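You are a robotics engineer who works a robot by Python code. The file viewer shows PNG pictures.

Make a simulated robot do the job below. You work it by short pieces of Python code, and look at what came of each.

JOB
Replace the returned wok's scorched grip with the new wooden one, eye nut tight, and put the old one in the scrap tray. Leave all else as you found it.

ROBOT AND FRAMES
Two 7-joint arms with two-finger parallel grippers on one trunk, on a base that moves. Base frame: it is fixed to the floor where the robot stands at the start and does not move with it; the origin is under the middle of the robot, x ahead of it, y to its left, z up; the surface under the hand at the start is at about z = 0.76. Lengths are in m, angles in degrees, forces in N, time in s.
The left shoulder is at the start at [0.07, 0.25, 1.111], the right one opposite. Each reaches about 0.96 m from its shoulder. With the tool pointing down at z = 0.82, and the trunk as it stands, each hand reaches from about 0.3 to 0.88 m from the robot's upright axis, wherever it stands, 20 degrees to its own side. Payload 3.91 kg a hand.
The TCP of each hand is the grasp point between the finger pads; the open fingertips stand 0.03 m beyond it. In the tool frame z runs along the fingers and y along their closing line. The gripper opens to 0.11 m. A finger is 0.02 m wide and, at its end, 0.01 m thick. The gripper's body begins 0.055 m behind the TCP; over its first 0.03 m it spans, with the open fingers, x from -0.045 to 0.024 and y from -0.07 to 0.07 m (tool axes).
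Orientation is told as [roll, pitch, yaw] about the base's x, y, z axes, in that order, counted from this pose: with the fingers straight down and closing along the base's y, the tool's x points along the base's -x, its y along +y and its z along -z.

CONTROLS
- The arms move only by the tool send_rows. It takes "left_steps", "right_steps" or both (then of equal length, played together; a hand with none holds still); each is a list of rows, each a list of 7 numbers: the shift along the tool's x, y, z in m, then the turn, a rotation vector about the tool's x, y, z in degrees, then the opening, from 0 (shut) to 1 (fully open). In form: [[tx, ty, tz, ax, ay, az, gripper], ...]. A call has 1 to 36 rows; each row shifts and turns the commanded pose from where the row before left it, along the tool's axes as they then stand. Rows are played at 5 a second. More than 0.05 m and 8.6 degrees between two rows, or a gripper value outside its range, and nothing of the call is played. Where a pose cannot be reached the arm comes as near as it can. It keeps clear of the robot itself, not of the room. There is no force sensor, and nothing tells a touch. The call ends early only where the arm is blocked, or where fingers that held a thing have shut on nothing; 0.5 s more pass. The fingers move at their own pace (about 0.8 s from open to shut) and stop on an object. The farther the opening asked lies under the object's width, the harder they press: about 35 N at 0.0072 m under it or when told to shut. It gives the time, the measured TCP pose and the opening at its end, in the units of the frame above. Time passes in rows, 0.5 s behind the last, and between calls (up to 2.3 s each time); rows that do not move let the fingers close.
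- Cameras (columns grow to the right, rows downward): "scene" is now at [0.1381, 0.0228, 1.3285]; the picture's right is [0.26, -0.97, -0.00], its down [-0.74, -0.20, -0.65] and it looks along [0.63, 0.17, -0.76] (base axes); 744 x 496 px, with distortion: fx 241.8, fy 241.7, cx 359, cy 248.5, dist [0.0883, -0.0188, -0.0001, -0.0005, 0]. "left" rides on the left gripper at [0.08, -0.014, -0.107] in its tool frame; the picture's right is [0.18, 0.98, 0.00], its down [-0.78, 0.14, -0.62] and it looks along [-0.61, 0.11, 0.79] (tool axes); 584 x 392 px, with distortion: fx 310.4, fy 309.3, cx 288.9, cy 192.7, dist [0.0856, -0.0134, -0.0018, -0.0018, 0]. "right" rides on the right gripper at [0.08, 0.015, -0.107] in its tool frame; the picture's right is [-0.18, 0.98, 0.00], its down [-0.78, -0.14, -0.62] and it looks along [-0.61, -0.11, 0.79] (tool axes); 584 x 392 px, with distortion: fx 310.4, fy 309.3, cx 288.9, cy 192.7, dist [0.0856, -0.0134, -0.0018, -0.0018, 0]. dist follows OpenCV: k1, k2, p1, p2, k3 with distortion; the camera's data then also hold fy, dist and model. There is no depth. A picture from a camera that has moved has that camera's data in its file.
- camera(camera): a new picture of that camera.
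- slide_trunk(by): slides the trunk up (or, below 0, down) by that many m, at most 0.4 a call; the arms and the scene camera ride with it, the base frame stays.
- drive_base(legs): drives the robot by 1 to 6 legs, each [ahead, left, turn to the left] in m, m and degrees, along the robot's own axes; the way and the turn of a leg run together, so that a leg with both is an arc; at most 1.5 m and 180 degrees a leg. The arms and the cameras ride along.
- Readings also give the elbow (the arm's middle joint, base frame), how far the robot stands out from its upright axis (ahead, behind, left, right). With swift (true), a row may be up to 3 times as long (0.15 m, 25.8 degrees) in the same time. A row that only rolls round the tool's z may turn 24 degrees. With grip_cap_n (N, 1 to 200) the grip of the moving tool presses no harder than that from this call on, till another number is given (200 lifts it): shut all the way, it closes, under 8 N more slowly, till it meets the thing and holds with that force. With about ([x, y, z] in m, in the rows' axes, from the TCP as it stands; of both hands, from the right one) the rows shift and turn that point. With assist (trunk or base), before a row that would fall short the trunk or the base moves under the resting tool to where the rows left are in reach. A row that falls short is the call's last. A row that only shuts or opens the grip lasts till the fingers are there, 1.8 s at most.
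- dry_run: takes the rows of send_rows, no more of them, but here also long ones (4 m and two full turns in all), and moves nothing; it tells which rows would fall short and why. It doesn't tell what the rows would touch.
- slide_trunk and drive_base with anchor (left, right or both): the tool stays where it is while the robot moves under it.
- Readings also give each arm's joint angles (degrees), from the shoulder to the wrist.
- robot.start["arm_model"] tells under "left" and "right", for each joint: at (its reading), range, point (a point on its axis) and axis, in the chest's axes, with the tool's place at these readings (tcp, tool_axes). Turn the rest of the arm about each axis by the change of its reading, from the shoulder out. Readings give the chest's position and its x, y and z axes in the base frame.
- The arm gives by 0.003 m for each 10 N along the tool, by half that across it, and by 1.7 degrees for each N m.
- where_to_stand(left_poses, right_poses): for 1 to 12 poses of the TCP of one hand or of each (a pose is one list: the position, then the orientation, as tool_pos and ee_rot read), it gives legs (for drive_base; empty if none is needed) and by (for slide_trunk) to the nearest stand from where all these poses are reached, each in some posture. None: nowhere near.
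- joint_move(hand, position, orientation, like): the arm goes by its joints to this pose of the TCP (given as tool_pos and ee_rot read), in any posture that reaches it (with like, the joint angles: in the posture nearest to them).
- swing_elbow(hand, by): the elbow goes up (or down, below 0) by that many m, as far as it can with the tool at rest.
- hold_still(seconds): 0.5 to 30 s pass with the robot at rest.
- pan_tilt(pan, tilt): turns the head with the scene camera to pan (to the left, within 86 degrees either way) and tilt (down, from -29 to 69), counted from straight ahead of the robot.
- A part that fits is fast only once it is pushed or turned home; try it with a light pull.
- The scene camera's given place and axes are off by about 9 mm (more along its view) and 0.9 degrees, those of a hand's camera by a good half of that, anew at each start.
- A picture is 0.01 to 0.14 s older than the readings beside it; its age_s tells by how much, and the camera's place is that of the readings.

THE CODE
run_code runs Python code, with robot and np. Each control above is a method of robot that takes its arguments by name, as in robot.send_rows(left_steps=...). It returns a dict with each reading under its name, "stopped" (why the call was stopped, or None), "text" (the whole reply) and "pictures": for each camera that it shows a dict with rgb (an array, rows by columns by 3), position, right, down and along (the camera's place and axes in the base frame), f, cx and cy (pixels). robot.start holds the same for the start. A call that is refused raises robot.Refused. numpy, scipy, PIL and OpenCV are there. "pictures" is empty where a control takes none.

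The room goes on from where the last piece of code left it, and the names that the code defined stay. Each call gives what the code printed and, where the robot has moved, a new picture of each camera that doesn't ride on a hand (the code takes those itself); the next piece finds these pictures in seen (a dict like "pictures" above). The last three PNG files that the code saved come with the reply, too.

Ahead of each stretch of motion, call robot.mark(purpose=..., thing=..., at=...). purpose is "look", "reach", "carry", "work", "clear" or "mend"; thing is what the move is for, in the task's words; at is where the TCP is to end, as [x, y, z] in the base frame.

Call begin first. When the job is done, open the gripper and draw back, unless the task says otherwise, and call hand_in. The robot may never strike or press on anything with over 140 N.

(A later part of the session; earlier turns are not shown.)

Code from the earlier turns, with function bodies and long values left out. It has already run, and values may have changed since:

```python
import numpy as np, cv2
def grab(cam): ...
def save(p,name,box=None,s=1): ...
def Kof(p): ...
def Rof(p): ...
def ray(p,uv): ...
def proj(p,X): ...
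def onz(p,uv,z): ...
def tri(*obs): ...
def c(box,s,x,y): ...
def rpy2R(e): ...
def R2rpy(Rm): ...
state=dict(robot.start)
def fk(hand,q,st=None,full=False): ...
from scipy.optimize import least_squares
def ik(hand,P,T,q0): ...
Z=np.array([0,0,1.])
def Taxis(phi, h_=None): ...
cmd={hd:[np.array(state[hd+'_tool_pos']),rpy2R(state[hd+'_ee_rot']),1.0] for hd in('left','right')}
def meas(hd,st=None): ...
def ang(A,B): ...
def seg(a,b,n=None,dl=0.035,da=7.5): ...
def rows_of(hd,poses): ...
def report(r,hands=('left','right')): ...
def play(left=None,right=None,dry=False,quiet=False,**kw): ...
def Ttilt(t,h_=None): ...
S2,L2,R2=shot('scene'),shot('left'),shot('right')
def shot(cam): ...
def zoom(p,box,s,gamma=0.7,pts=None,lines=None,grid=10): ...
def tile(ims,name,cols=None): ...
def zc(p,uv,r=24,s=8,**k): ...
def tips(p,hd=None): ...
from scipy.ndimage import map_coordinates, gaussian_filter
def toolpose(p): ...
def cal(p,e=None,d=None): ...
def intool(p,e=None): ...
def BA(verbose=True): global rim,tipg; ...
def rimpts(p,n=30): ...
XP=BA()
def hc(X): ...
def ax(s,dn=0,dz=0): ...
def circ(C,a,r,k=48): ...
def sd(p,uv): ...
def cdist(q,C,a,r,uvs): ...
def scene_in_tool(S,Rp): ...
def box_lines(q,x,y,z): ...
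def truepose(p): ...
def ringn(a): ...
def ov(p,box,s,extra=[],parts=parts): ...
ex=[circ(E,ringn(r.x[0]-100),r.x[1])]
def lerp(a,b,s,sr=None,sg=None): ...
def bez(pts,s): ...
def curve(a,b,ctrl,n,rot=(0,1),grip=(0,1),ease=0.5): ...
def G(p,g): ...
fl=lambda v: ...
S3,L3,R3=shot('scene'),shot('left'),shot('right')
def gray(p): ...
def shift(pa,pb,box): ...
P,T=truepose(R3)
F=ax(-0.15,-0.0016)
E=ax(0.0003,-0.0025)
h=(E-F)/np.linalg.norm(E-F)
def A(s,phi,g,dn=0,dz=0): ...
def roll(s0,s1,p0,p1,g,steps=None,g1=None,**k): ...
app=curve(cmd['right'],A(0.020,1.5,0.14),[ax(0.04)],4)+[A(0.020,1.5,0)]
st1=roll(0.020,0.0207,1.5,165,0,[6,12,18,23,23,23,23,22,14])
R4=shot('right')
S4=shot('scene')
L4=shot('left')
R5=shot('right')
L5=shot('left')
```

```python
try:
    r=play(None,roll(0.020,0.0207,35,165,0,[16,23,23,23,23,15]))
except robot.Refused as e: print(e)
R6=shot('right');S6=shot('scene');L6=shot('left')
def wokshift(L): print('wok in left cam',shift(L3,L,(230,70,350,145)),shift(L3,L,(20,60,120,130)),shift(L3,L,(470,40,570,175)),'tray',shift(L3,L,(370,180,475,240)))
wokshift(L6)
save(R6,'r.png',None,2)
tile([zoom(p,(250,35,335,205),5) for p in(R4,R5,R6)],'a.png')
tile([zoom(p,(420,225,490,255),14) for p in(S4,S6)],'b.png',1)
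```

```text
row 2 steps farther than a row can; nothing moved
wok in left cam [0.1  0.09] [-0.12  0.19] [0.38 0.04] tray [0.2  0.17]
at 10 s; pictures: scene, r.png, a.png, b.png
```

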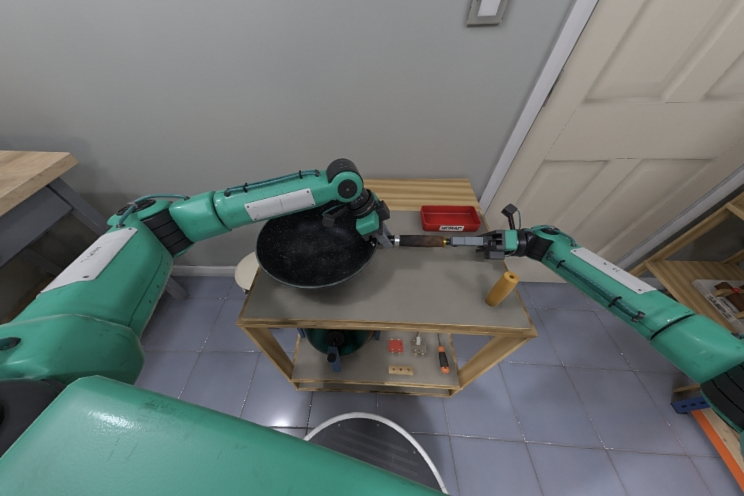

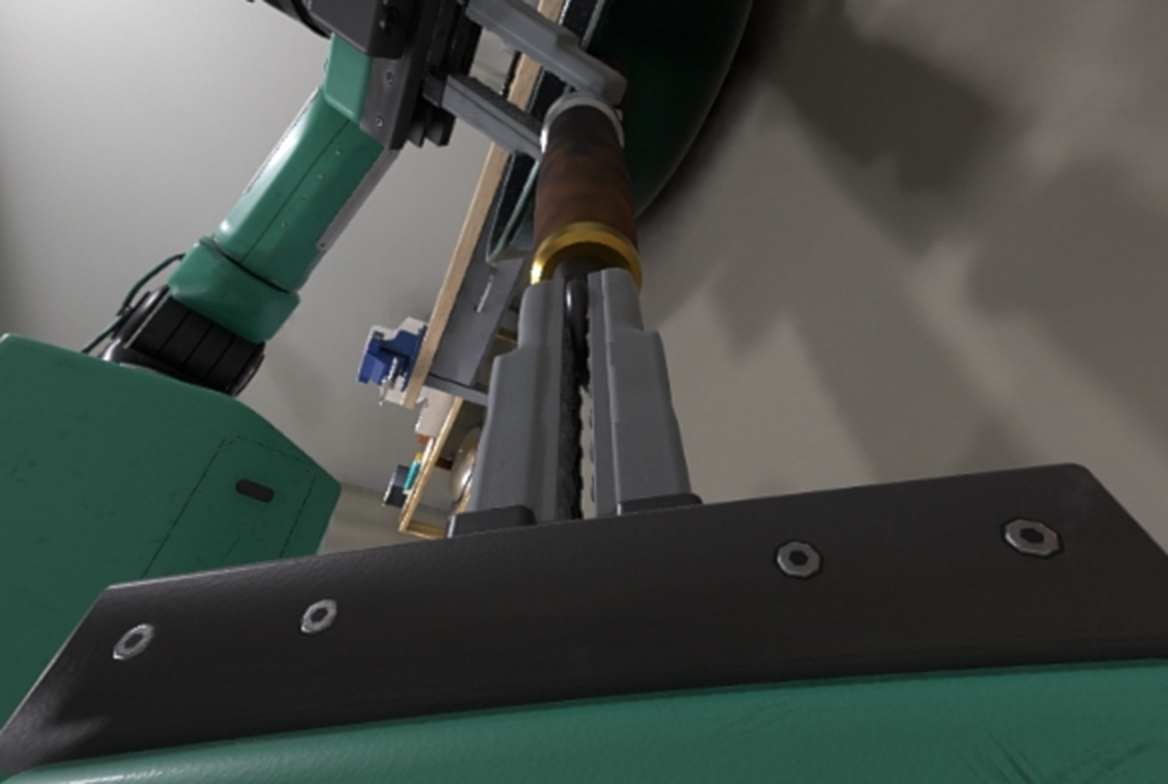

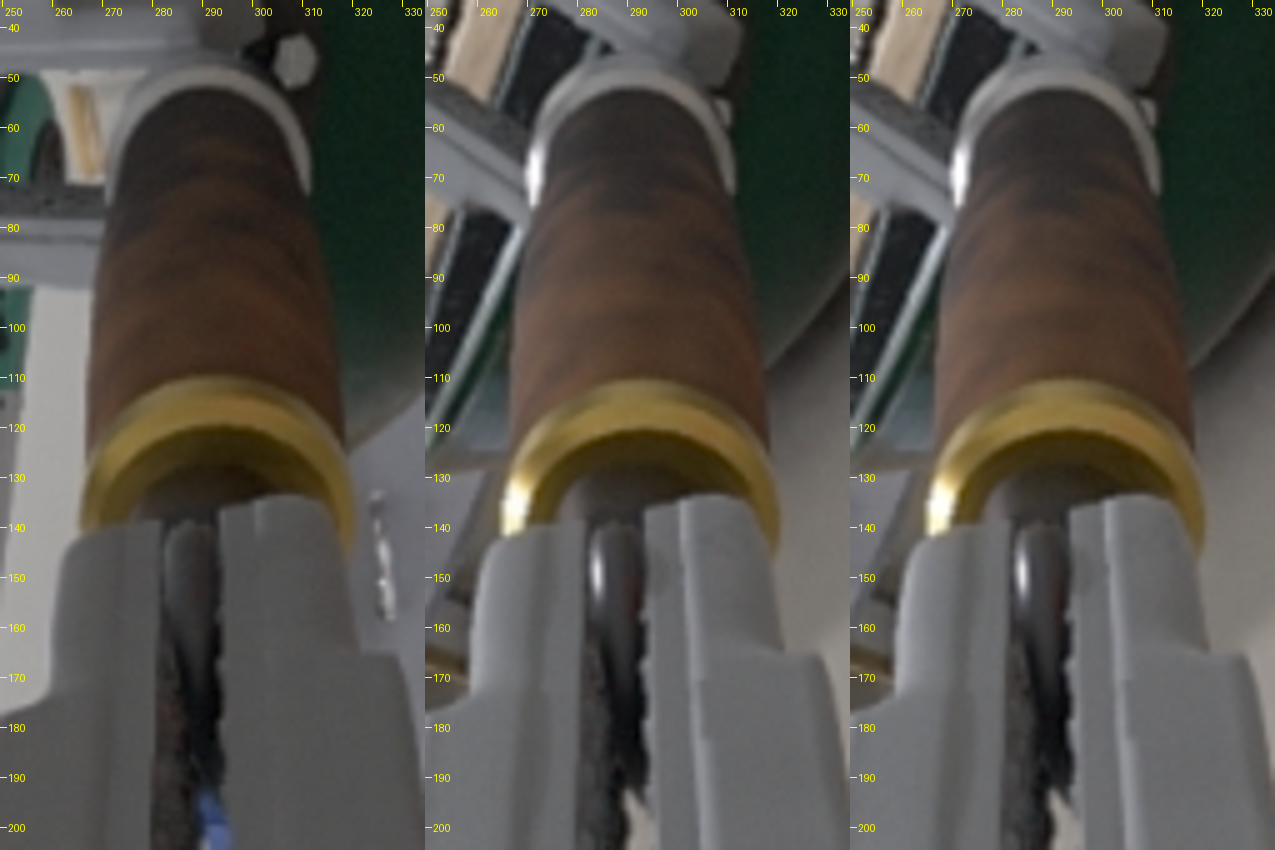

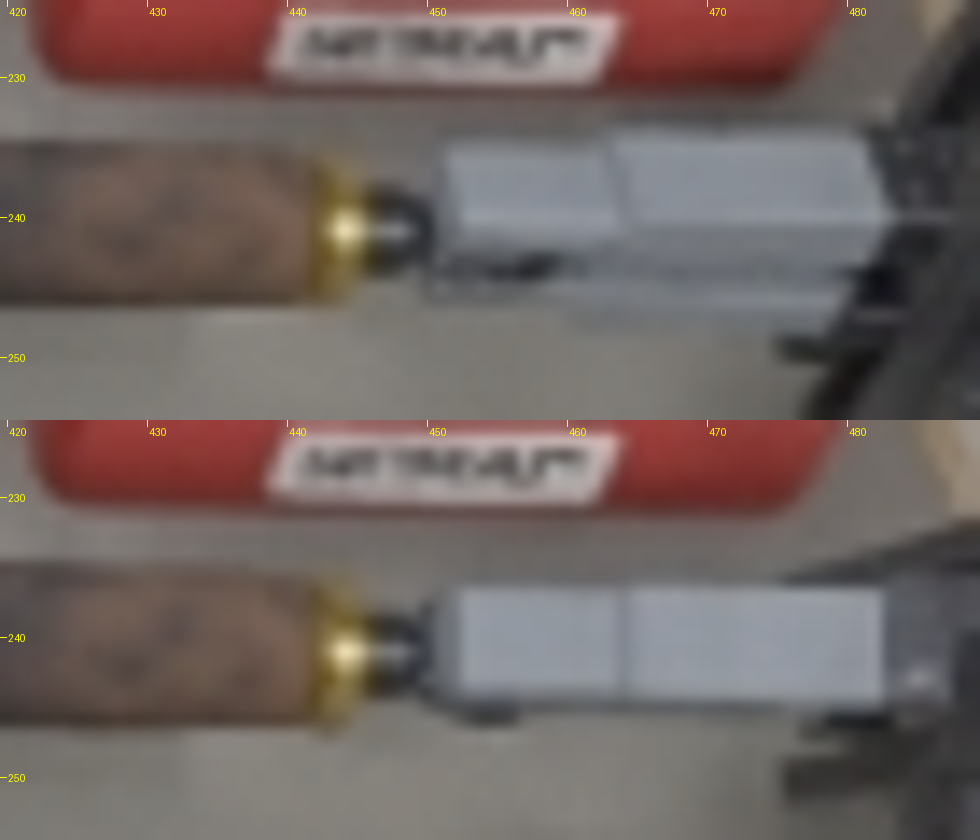

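```python
r=play(None,roll(0.020,0.0207,35,165,0,[19,23.5,23.5,23.5,23.5,17]))
R6=shot('right');S6=shot('scene');L6=shot('left')
wokshift(L6)
save(R6,'r.png',None,2)
tile([zoom(p,(250,35,335,205),5) for p in(R4,R5,R6)],'a.png')
tile([zoom(p,(420,225,490,255),14) for p in(S4,S6)],'b.png',1)
```

```text
t 12.0 stopped None chest [0.0049, -0.0, 1.1098]
left [0.5901 0.0796 0.8728] [0.0, -30.2, -76.8] w 0.024 err(tool,mm) [-1.2 -0.   0.9] [-0.13 -0.2  -0.22] q [67.8, 39.2, -71.8, 104.5, 82.3, -68.5, -16.3] elb [0.3697, 0.4901, 0.9951]
right [ 0.6326 -0.1185  0.8545] [90.1, 14.7, 12.3] w 0.0041 err(tool,mm) [ 0.2 -0.9  1.5] [-0.18 -0.29 -0.3 ] q [44.4, 30.9, -46.0, 70.4, -40.7, 78.1, -165.3] elb [0.3241, -0.443, 0.8703]
wok in left cam [-0.07  0.36] [-2.57 -0.02] [1.35 0.19] tray [-1.75 -0.24]
at 12 s; pictures: scene, r.png, a.png, b.png
```

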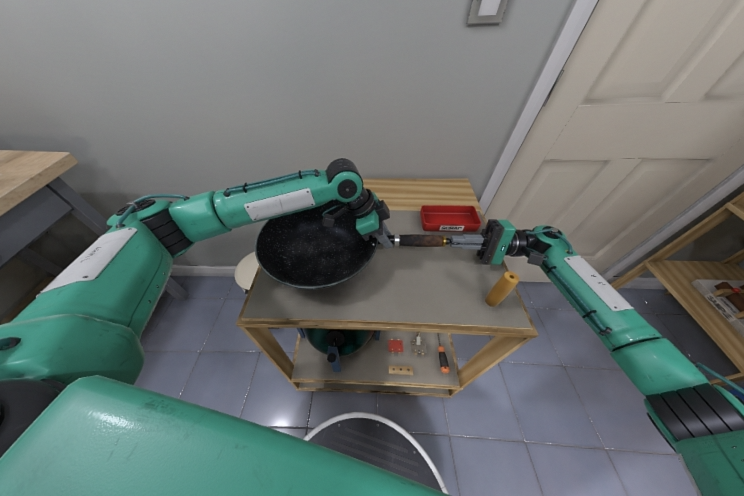

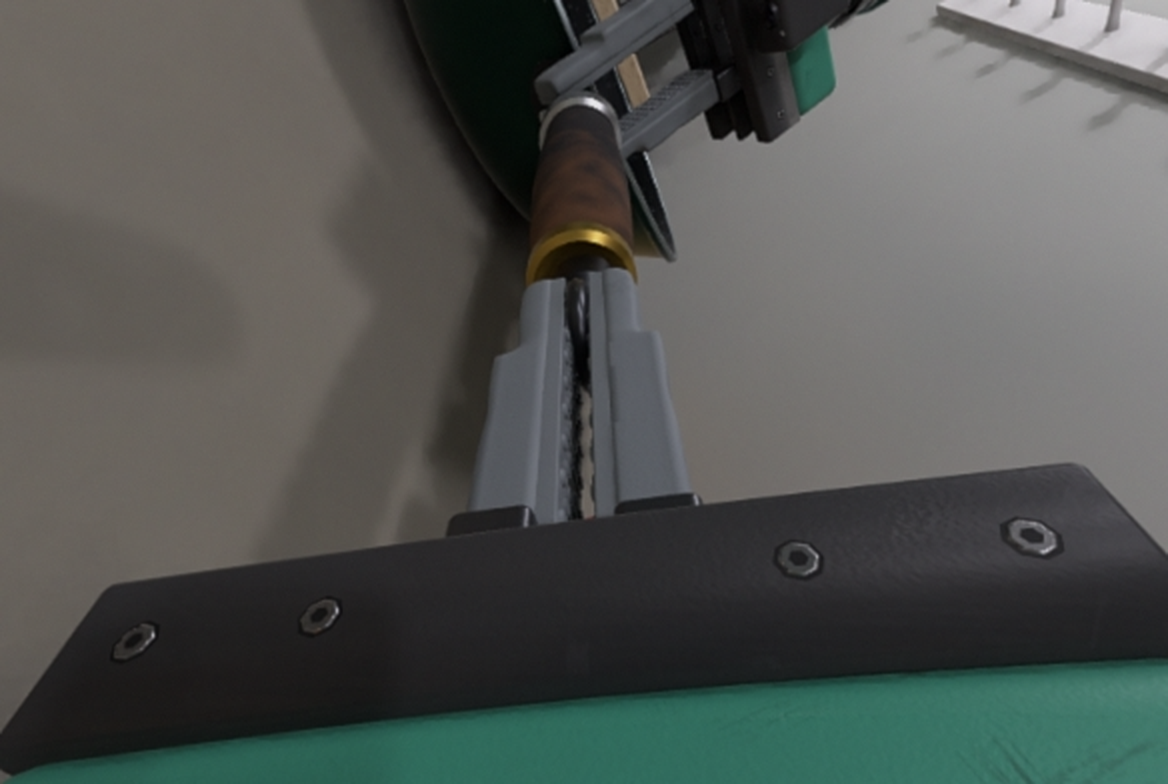

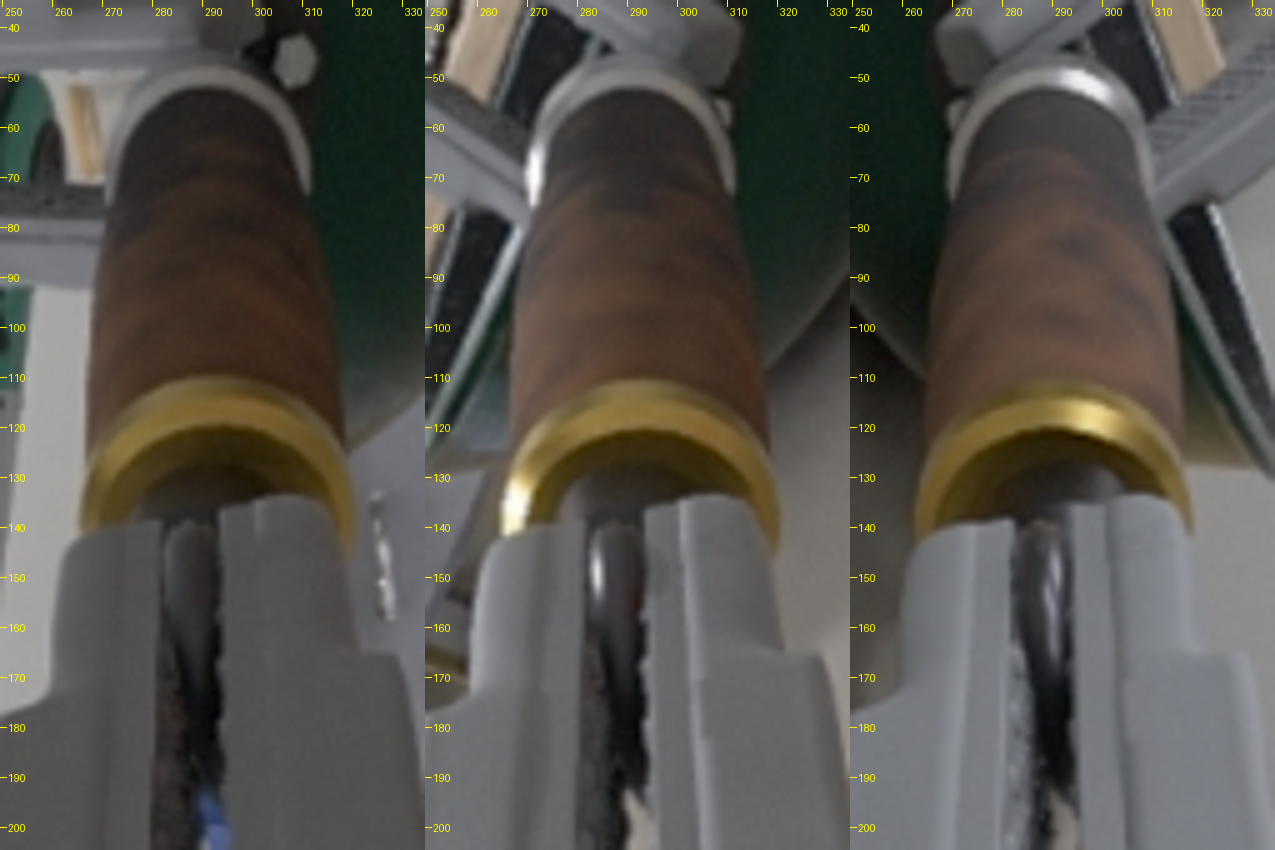

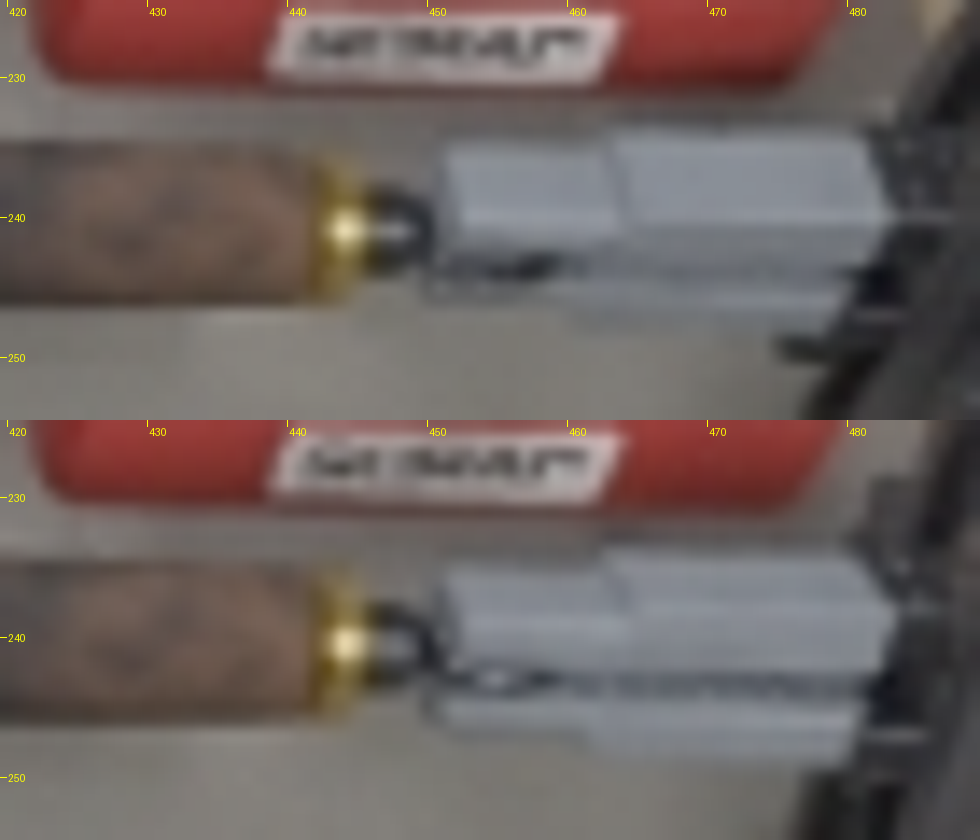

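```python
def unscrew(s0,pull=0.0025):
    sc=(cmd['right'][0]-E)@h
    return [A(sc,165,0.34)]+roll(sc,s0,165,-15,0.34)+[A(s0,-15,0)]+roll(s0,s0+pull,-15,165,0)
r=play(None,unscrew(0.0205))
R7=shot('right');S7=shot('scene');L7=shot('left')
def chk(Rs,Ss,L):
    wokshift(L)
    for a,b in zip(Rs,Rs[1:]):print('right cam cap',shift(a,b,(272,106,312,125)),'ferrule',shift(a,b,(270,42,312,65)),'ring',shift(a,b,(283,136,294,165)))
    for a,b in zip(Ss,Ss[1:]):print('scene fingers',shift(a,b,(452,232,486,250)),'cap',shift(a,b,(436,233,446,248)),'ferrule',shift(a,b,(392,232,404,248)))
    tile([zoom(p,(250,35,335,205),5) for p in Rs[-3:]],'a.png')
    tile([zoom(p,(420,228,490,252),14) for p in Ss[-3:]],'b.png',1)
chk([R6,R7],[S6,S7],L7)
```

```text
t 17.2 stopped None chest [0.0049, -0.001, 1.1098]
left [0.59   0.0799 0.8731] [-0.1, -30.2, -76.9] w 0.024 err(tool,mm) [-1.  -0.1  0.5] [ 0.02 -0.2  -0.13] q [67.8, 39.2, -71.7, 104.5, 82.5, -68.5, -16.5] elb [0.3697, 0.4879, 0.9944]
right [ 0.6328 -0.121   0.8555] [89.8, 14.7, 12.2] w 0.004 err(tool,mm) [0.8 0.  1.3] [ 0.1  -0.39 -0.3 ] q [44.4, 30.9, -45.7, 70.5, -41.2, 78.2, -165.1] elb [0.3276, -0.4443, 0.8693]
wok in left cam [-0.28  0.21] [-1.41  0.33] [0.27 0.02] tray [-1.23 -0.42]
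right cam cap [-0.16 -2.4 ] ferrule [ 0.25 -1.77] ring [-0.23 -2.15]
scene fingers [ 0.8 -0.3] cap [ 0.18 -0.17] ferrule [ 0.05 -0.05]
at 17 s; pictures: scene, a.png, b.png
```

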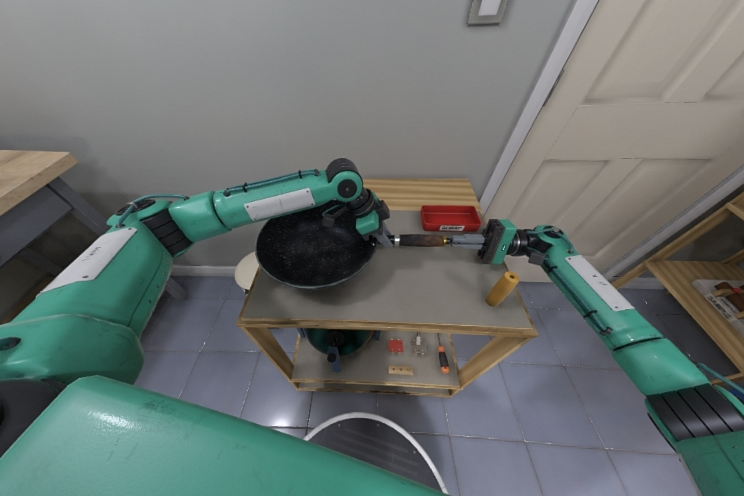

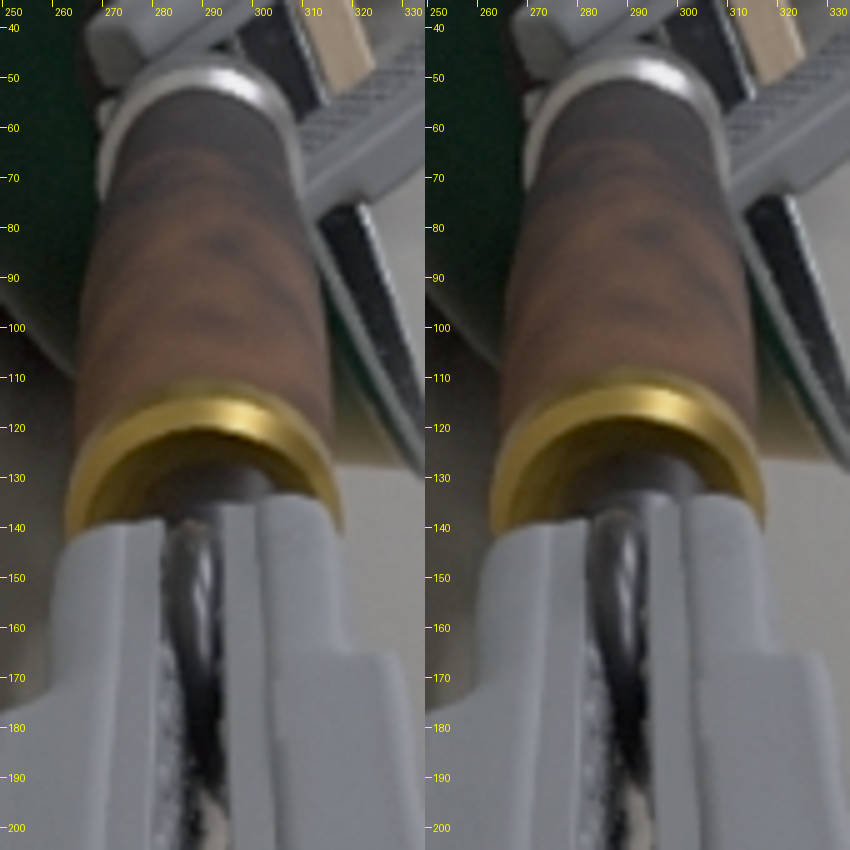

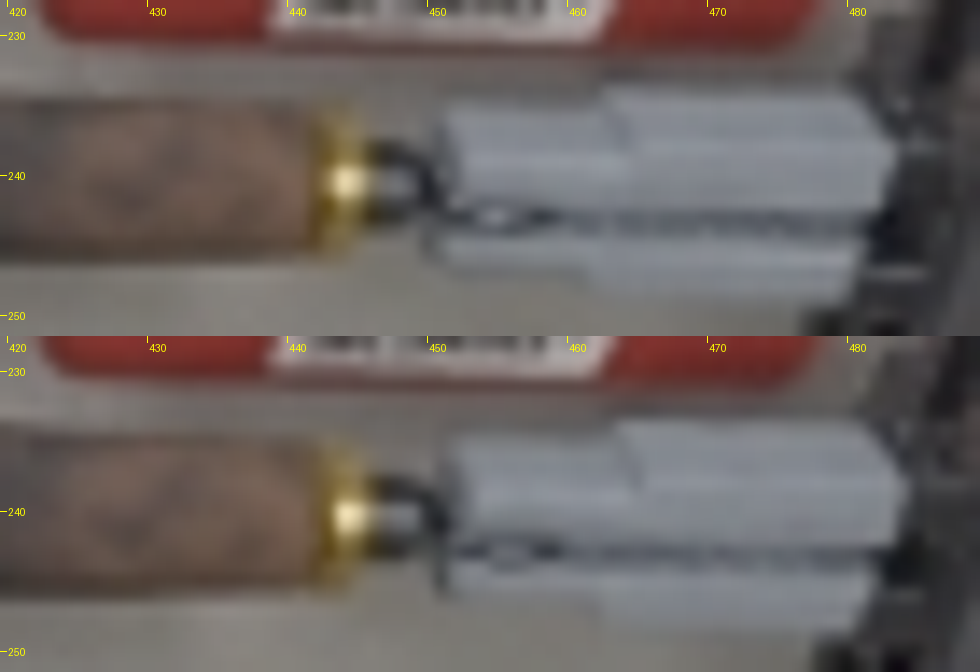

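```python
r=play(None,[A(0.026,165,0)])
R8=shot('right');S8=shot('scene');L8=shot('left')
chk([R6,R7,R8],[S6,S7,S8],L8)
```

```text
t 17.7 stopped None chest [0.0049, -0.0006, 1.1098]
left [0.5899 0.0797 0.8729] [-0.2, -30.2, -76.9] w 0.024 err(tool,mm) [-1.1 -0.2  0.7] [ 0.12 -0.2  -0.13] q [67.9, 39.1, -71.8, 104.5, 82.4, -68.6, -16.4] elb [0.3721, 0.4854, 0.9943]
right [ 0.6328 -0.1212  0.855 ] [89.8, 14.6, 12.2] w 0.004 err(tool,mm) [ 0.7 -0.5  4.1] [ 0.1  -0.39 -0.4 ] q [44.3, 30.9, -45.6, 70.4, -41.1, 78.3, -165.2] elb [0.3276, -0.4443, 0.8693]
wok in left cam [-0.28  0.24] [-1.34  0.38] [0.28 0.02] tray [-1.05 -0.13]
right cam cap [-0.16 -2.4 ] ferrule [ 0.25 -1.77] ring [-0.23 -2.15]
right cam cap [0.04 0.01] ferrule [-0.01  0.01] ring [0.   0.01]
scene fingers [ 0.8 -0.3] cap [ 0.18 -0.17] ferrule [ 0.05 -0.05]
scene fingers [0.05 0.23] cap [0.09 0.2 ] ferrule [0.11 0.07]
at 18 s; pictures: scene, a.png, b.png
```

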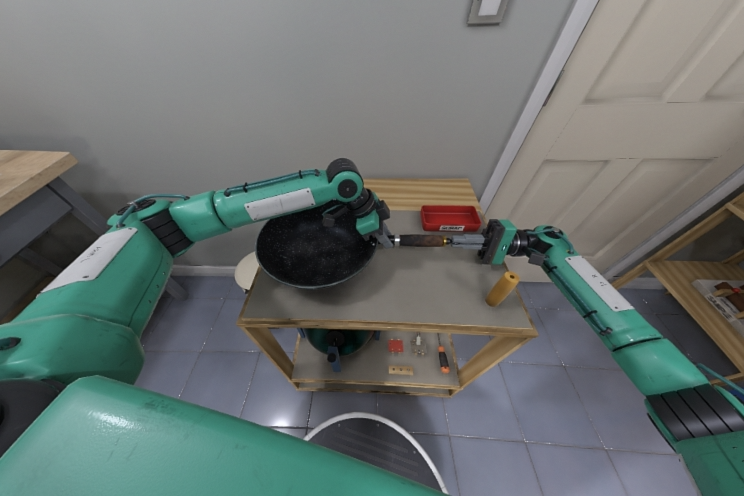

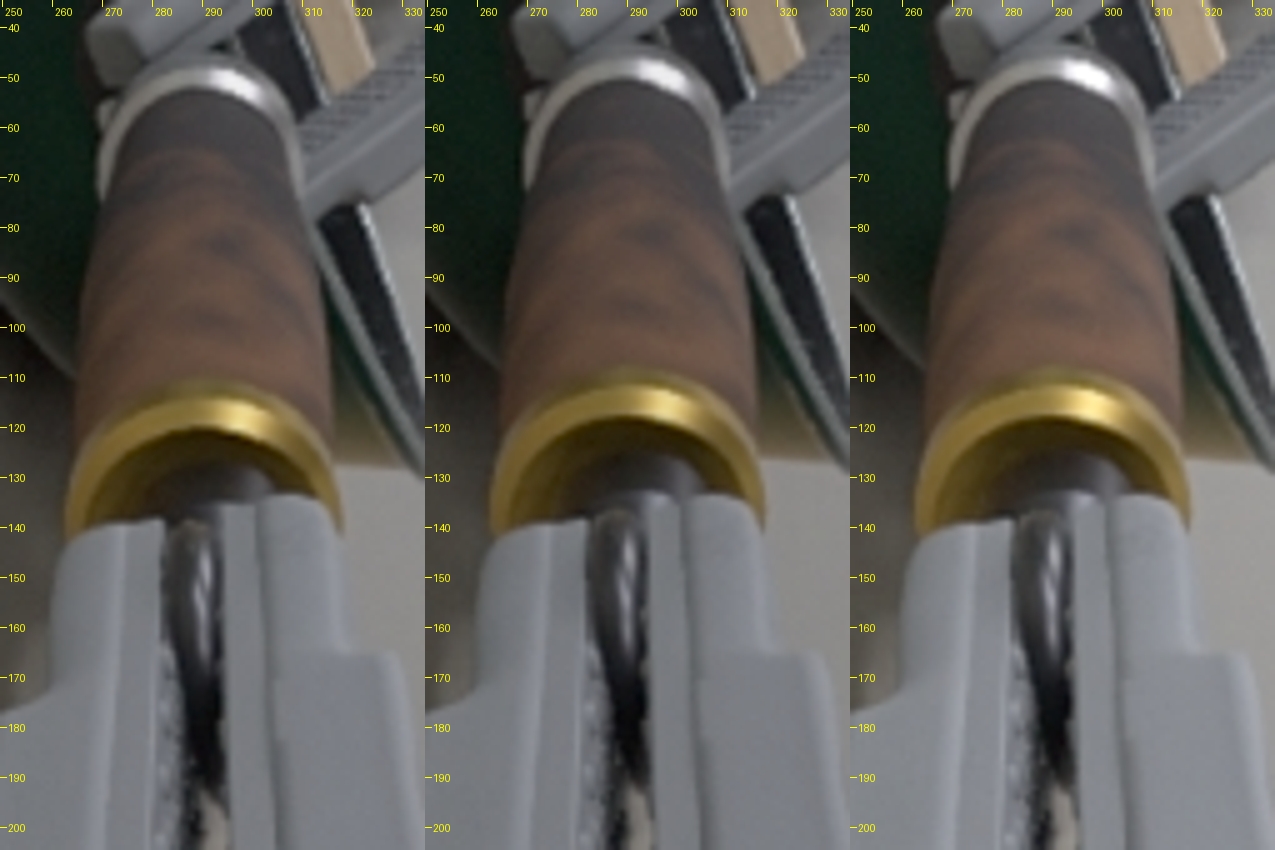

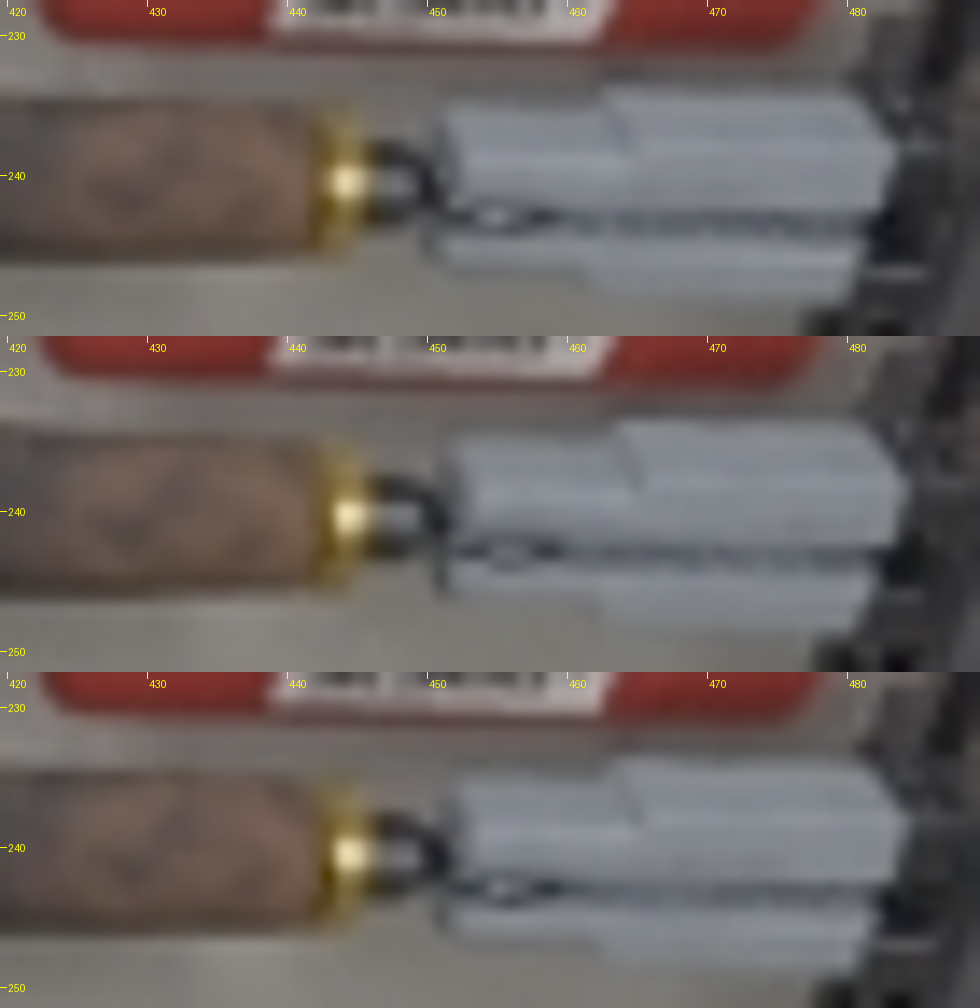

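```python
def unscrew(s0):
    sc=(cmd['right'][0]-E)@h
    st=roll(s0,s0+0.002,-15,165,0)
    st[-2][0]=st[-2][0]+0.0012*h;st[-1][0]=st[-1][0]+0.0028*h
    return [A(sc,165,0.34)]+roll(sc,s0,165,-15,0.34)+[A(s0,-15,0)]+st
r=play(None,unscrew(0.0222))
R9=shot('right');S9=shot('scene');L9=shot('left')
chk([R8,R9],[S8,S9],L9)
```

```text
t 23.3 stopped None chest [0.0042, 0.0005, 1.1113]
left [0.59   0.0794 0.8729] [-0.1, -30.3, -76.8] w 0.024 err(tool,mm) [-1.4 -0.2  0.9] [-0.03 -0.3  -0.22] q [67.7, 39.1, -71.8, 104.5, 82.3, -68.4, -16.5] elb [0.3721, 0.4854, 0.9943]
right [ 0.6333 -0.123   0.8551] [89.8, 14.6, 12.3] w 0.004 err(tool,mm) [ 0.6 -0.4  3.2] [ 0.12 -0.29 -0.4 ] q [44.1, 30.6, -45.2, 70.0, -41.4, 78.8, -165.3] elb [0.323, -0.44, 0.8707]
wok in left cam [-0.45  0.29] [-1.76  0.63] [0.57 0.05] tray [-0.89 -0.41]
right cam cap [-0.06 -0.33] ferrule [-0.15  0.17] ring [ 0.01 -0.07]
scene fingers [0.13 0.36] cap [-0.04  0.46] ferrule [0.25 0.41]
at 23 s; pictures: scene, a.png, b.png
```

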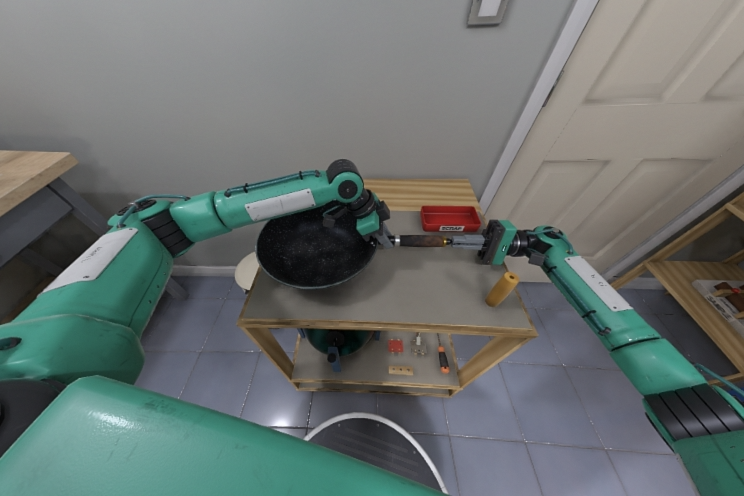

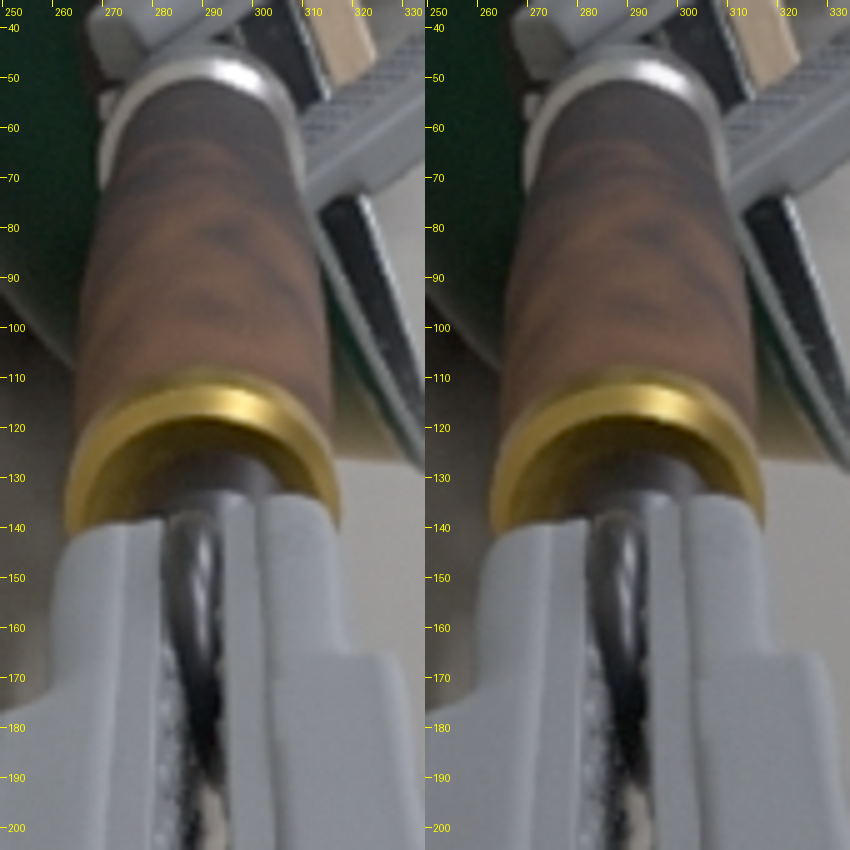

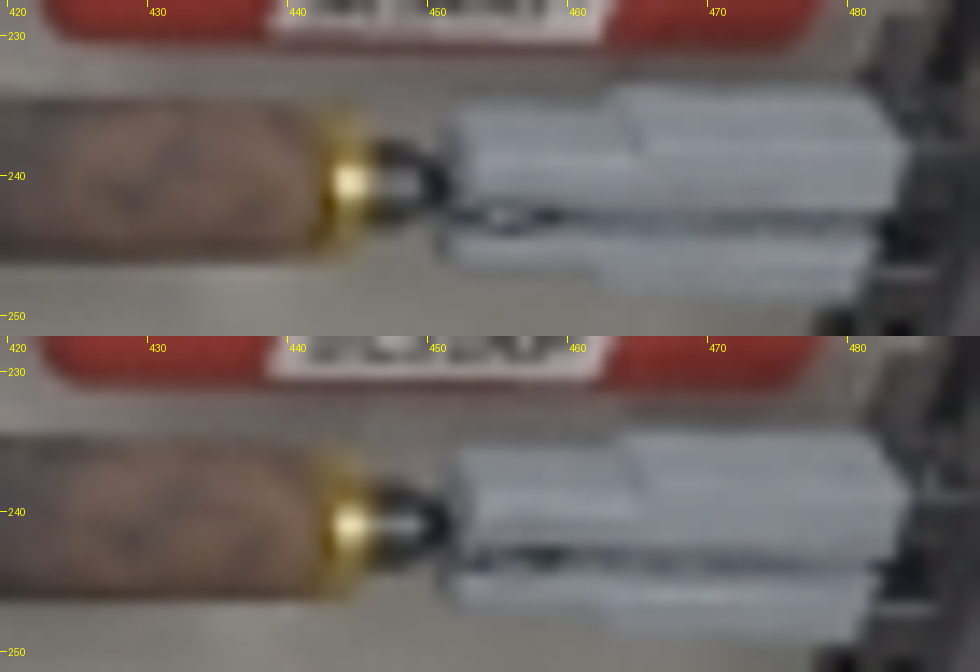

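```python
Rs=[R9];Ss=[S9];s0=0.0222;nst=3
for k in range(4):
    s0+=0.0006;r=play(None,unscrew(s0),quiet=True);nst+=1
    Rs.append(shot('right'));Ss.append(shot('scene'))
    ez=(cmd['right'][0]-truepose(Rs[-1])[0])@h*1000;cs=shift(Rs[-2],Rs[-1],(272,106,312,125))
    print(nst,'lag mm',round(ez,1),'cap',cs,state['right_width'],r['stopped'])
    if r['stopped'] or ez<2.5 or cs[1]<-1.6:break
report(r);L10=shot('left');chk(Rs,Ss,L10)
```

```text
4 lag mm 3.8 cap [ 0.04 -0.88] 0.0041 None
5 lag mm 3.6 cap [-0.17 -0.94] 0.004 None
6 lag mm 5.0 cap [-0.06 -0.48] 0.0041 None
7 lag mm 4.6 cap [0.08 0.04] 0.004 None
t 45.5 stopped None chest [0.0041, -0.0001, 1.1119]
left [0.5896 0.0798 0.873 ] [0.0, -30.3, -77.0] w 0.024 err(tool,mm) [-1.  -0.5  0.6] [-0.03 -0.3  -0.05] q [67.7, 39.2, -71.8, 104.5, 82.5, -68.5, -16.7] elb [0.3683, 0.4859, 0.9964]
right [ 0.6327 -0.1234  0.8545] [89.9, 14.6, 12.5] w 0.004 err(tool,mm) [ 1.1 -1.1  5.4] [ 0.07 -0.1  -0.4 ] q [44.1, 30.7, -45.0, 69.9, -41.5, 79.0, -165.2] elb [0.3251, -0.4431, 0.8709]
wok in left cam [-0.56  0.21] [-0.26  1.1 ] [-0.61 -0.03] tray [-0.13 -0.4 ]
right cam cap [ 0.04 -0.88] ferrule [ 0.2  -0.07] ring [-0.19 -0.24]
right cam cap [-0.17 -0.94] ferrule [-0.41 -0.62] ring [-0.03 -0.41]
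right cam cap [-0.06 -0.48] ferrule [-0.15 -0.06] ring [-0.09 -0.03]
right cam cap [0.08 0.04] ferrule [ 0.18 -0.03] ring [0.13 0.24]
scene fingers [-0.07 -0.21] cap [ 0.   -0.14] ferrule [-0.21 -0.06]
scene fingers [0.42 0.05] cap [0.   0.09] ferrule [-0.03 -0.01]
scene fingers [ 0.15 -0.07] cap [ 0.06 -0.08] ferrule [ 0.02 -0.1 ]
scene fingers [0.14 0.07] cap [-0.17 -0.01] ferrule [-0.07  0.08]
at 45 s; pictures: scene, a.png, b.png
```

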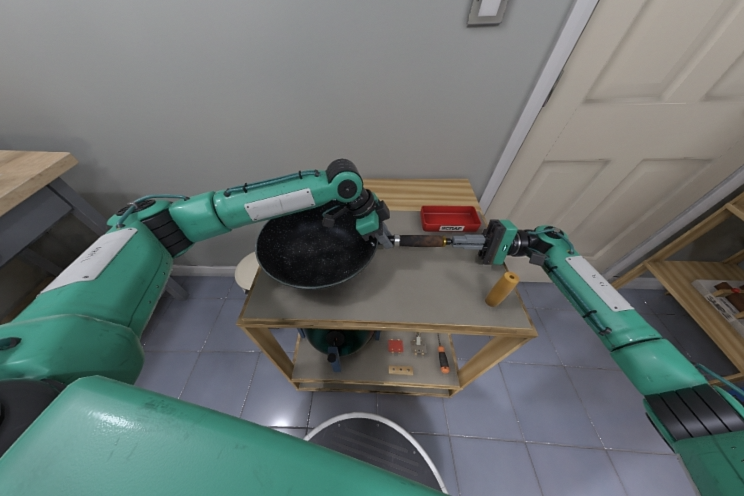

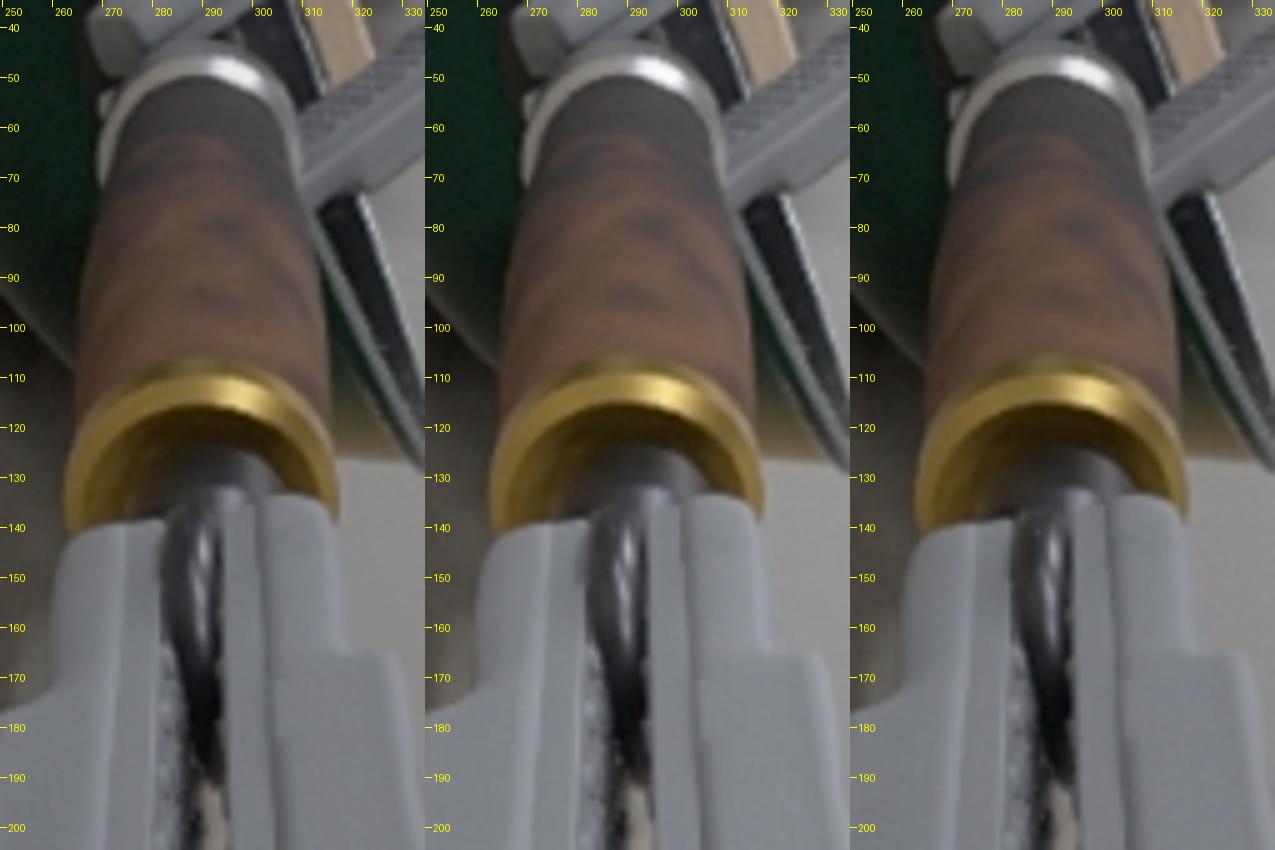

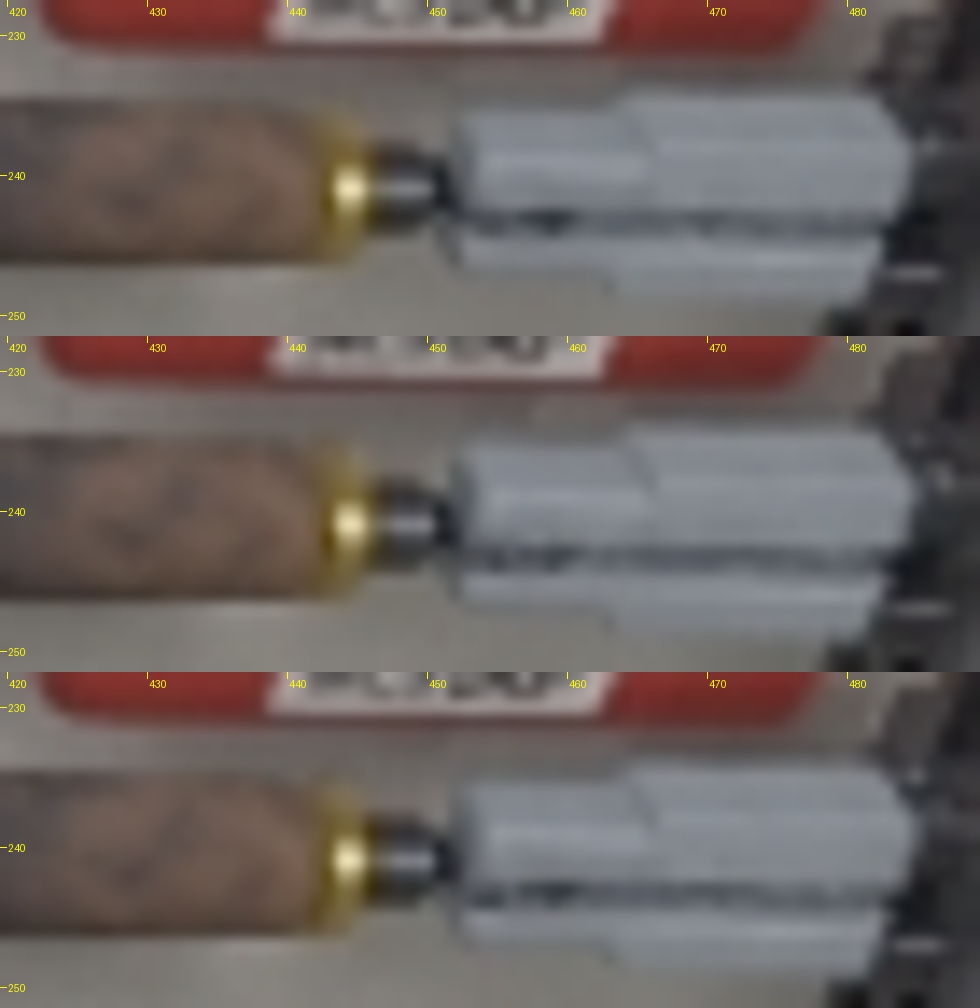

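```python
for k in range(5):
    s0=0.0206+0.0005*nst;r=play(None,unscrew(s0),quiet=True);nst+=1
    Rs.append(shot('right'));Ss.append(shot('scene'))
    ez=(cmd['right'][0]-truepose(Rs[-1])[0])@h*1000;cs=shift(Rs[-2],Rs[-1],(272,104,312,123))
    print(nst,'lag mm',round(ez,1),'cap',cs,state['right_width'],r['stopped'])
    if r['stopped'] or ez<2.5 or cs[1]<-1.6:break
report(r);L10=shot('left');chk(Rs[-3:],Ss[-3:],L10)
```

```text
8 lag mm 5.2 cap [-0.05  0.57] 0.0041 None
9 lag mm 1.8 cap [ 0.12 -3.99] 0.0041 None
t 56.6 stopped None chest [0.0042, -0.0006, 1.1118]
left [0.5881 0.0813 0.8722] [0.0, -30.0, -77.0] w 0.024 err(tool,mm) [ 1.  -1.6  0.3] [-0.03 -0.   -0.05] q [67.8, 39.2, -71.8, 104.5, 82.5, -68.6, -16.7] elb [0.3732, 0.4904, 0.9961]
right [ 0.6341 -0.1263  0.855 ] [89.9, 15.0, 12.5] w 0.0041 err(tool,mm) [ 0.5 -0.4  2.2] [ 0.07 -0.1   0.  ] q [44.3, 30.8, -45.1, 69.5, -41.3, 79.5, -165.0] elb [0.3248, -0.4399, 0.8686]
wok in left cam [-0.56  0.03] [0.21 0.77] [ 0.58 -0.68] tray [-0.31  0.04]
right cam cap [-0.05  0.57] ferrule [-0.08  0.08] ring [0.   1.23]
right cam cap [ 0.12 -3.99] ferrule [ 0.57 -1.4 ] ring [0.14 0.64]
scene fingers [-0.3   0.13] cap [0.03 0.2 ] ferrule [0.08 0.08]
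scene fingers [ 1.48 -0.25] cap [-0.29 -0.19] ferrule [-0.3  -0.15]
at 57 s; pictures: scene, a.png, b.png
```

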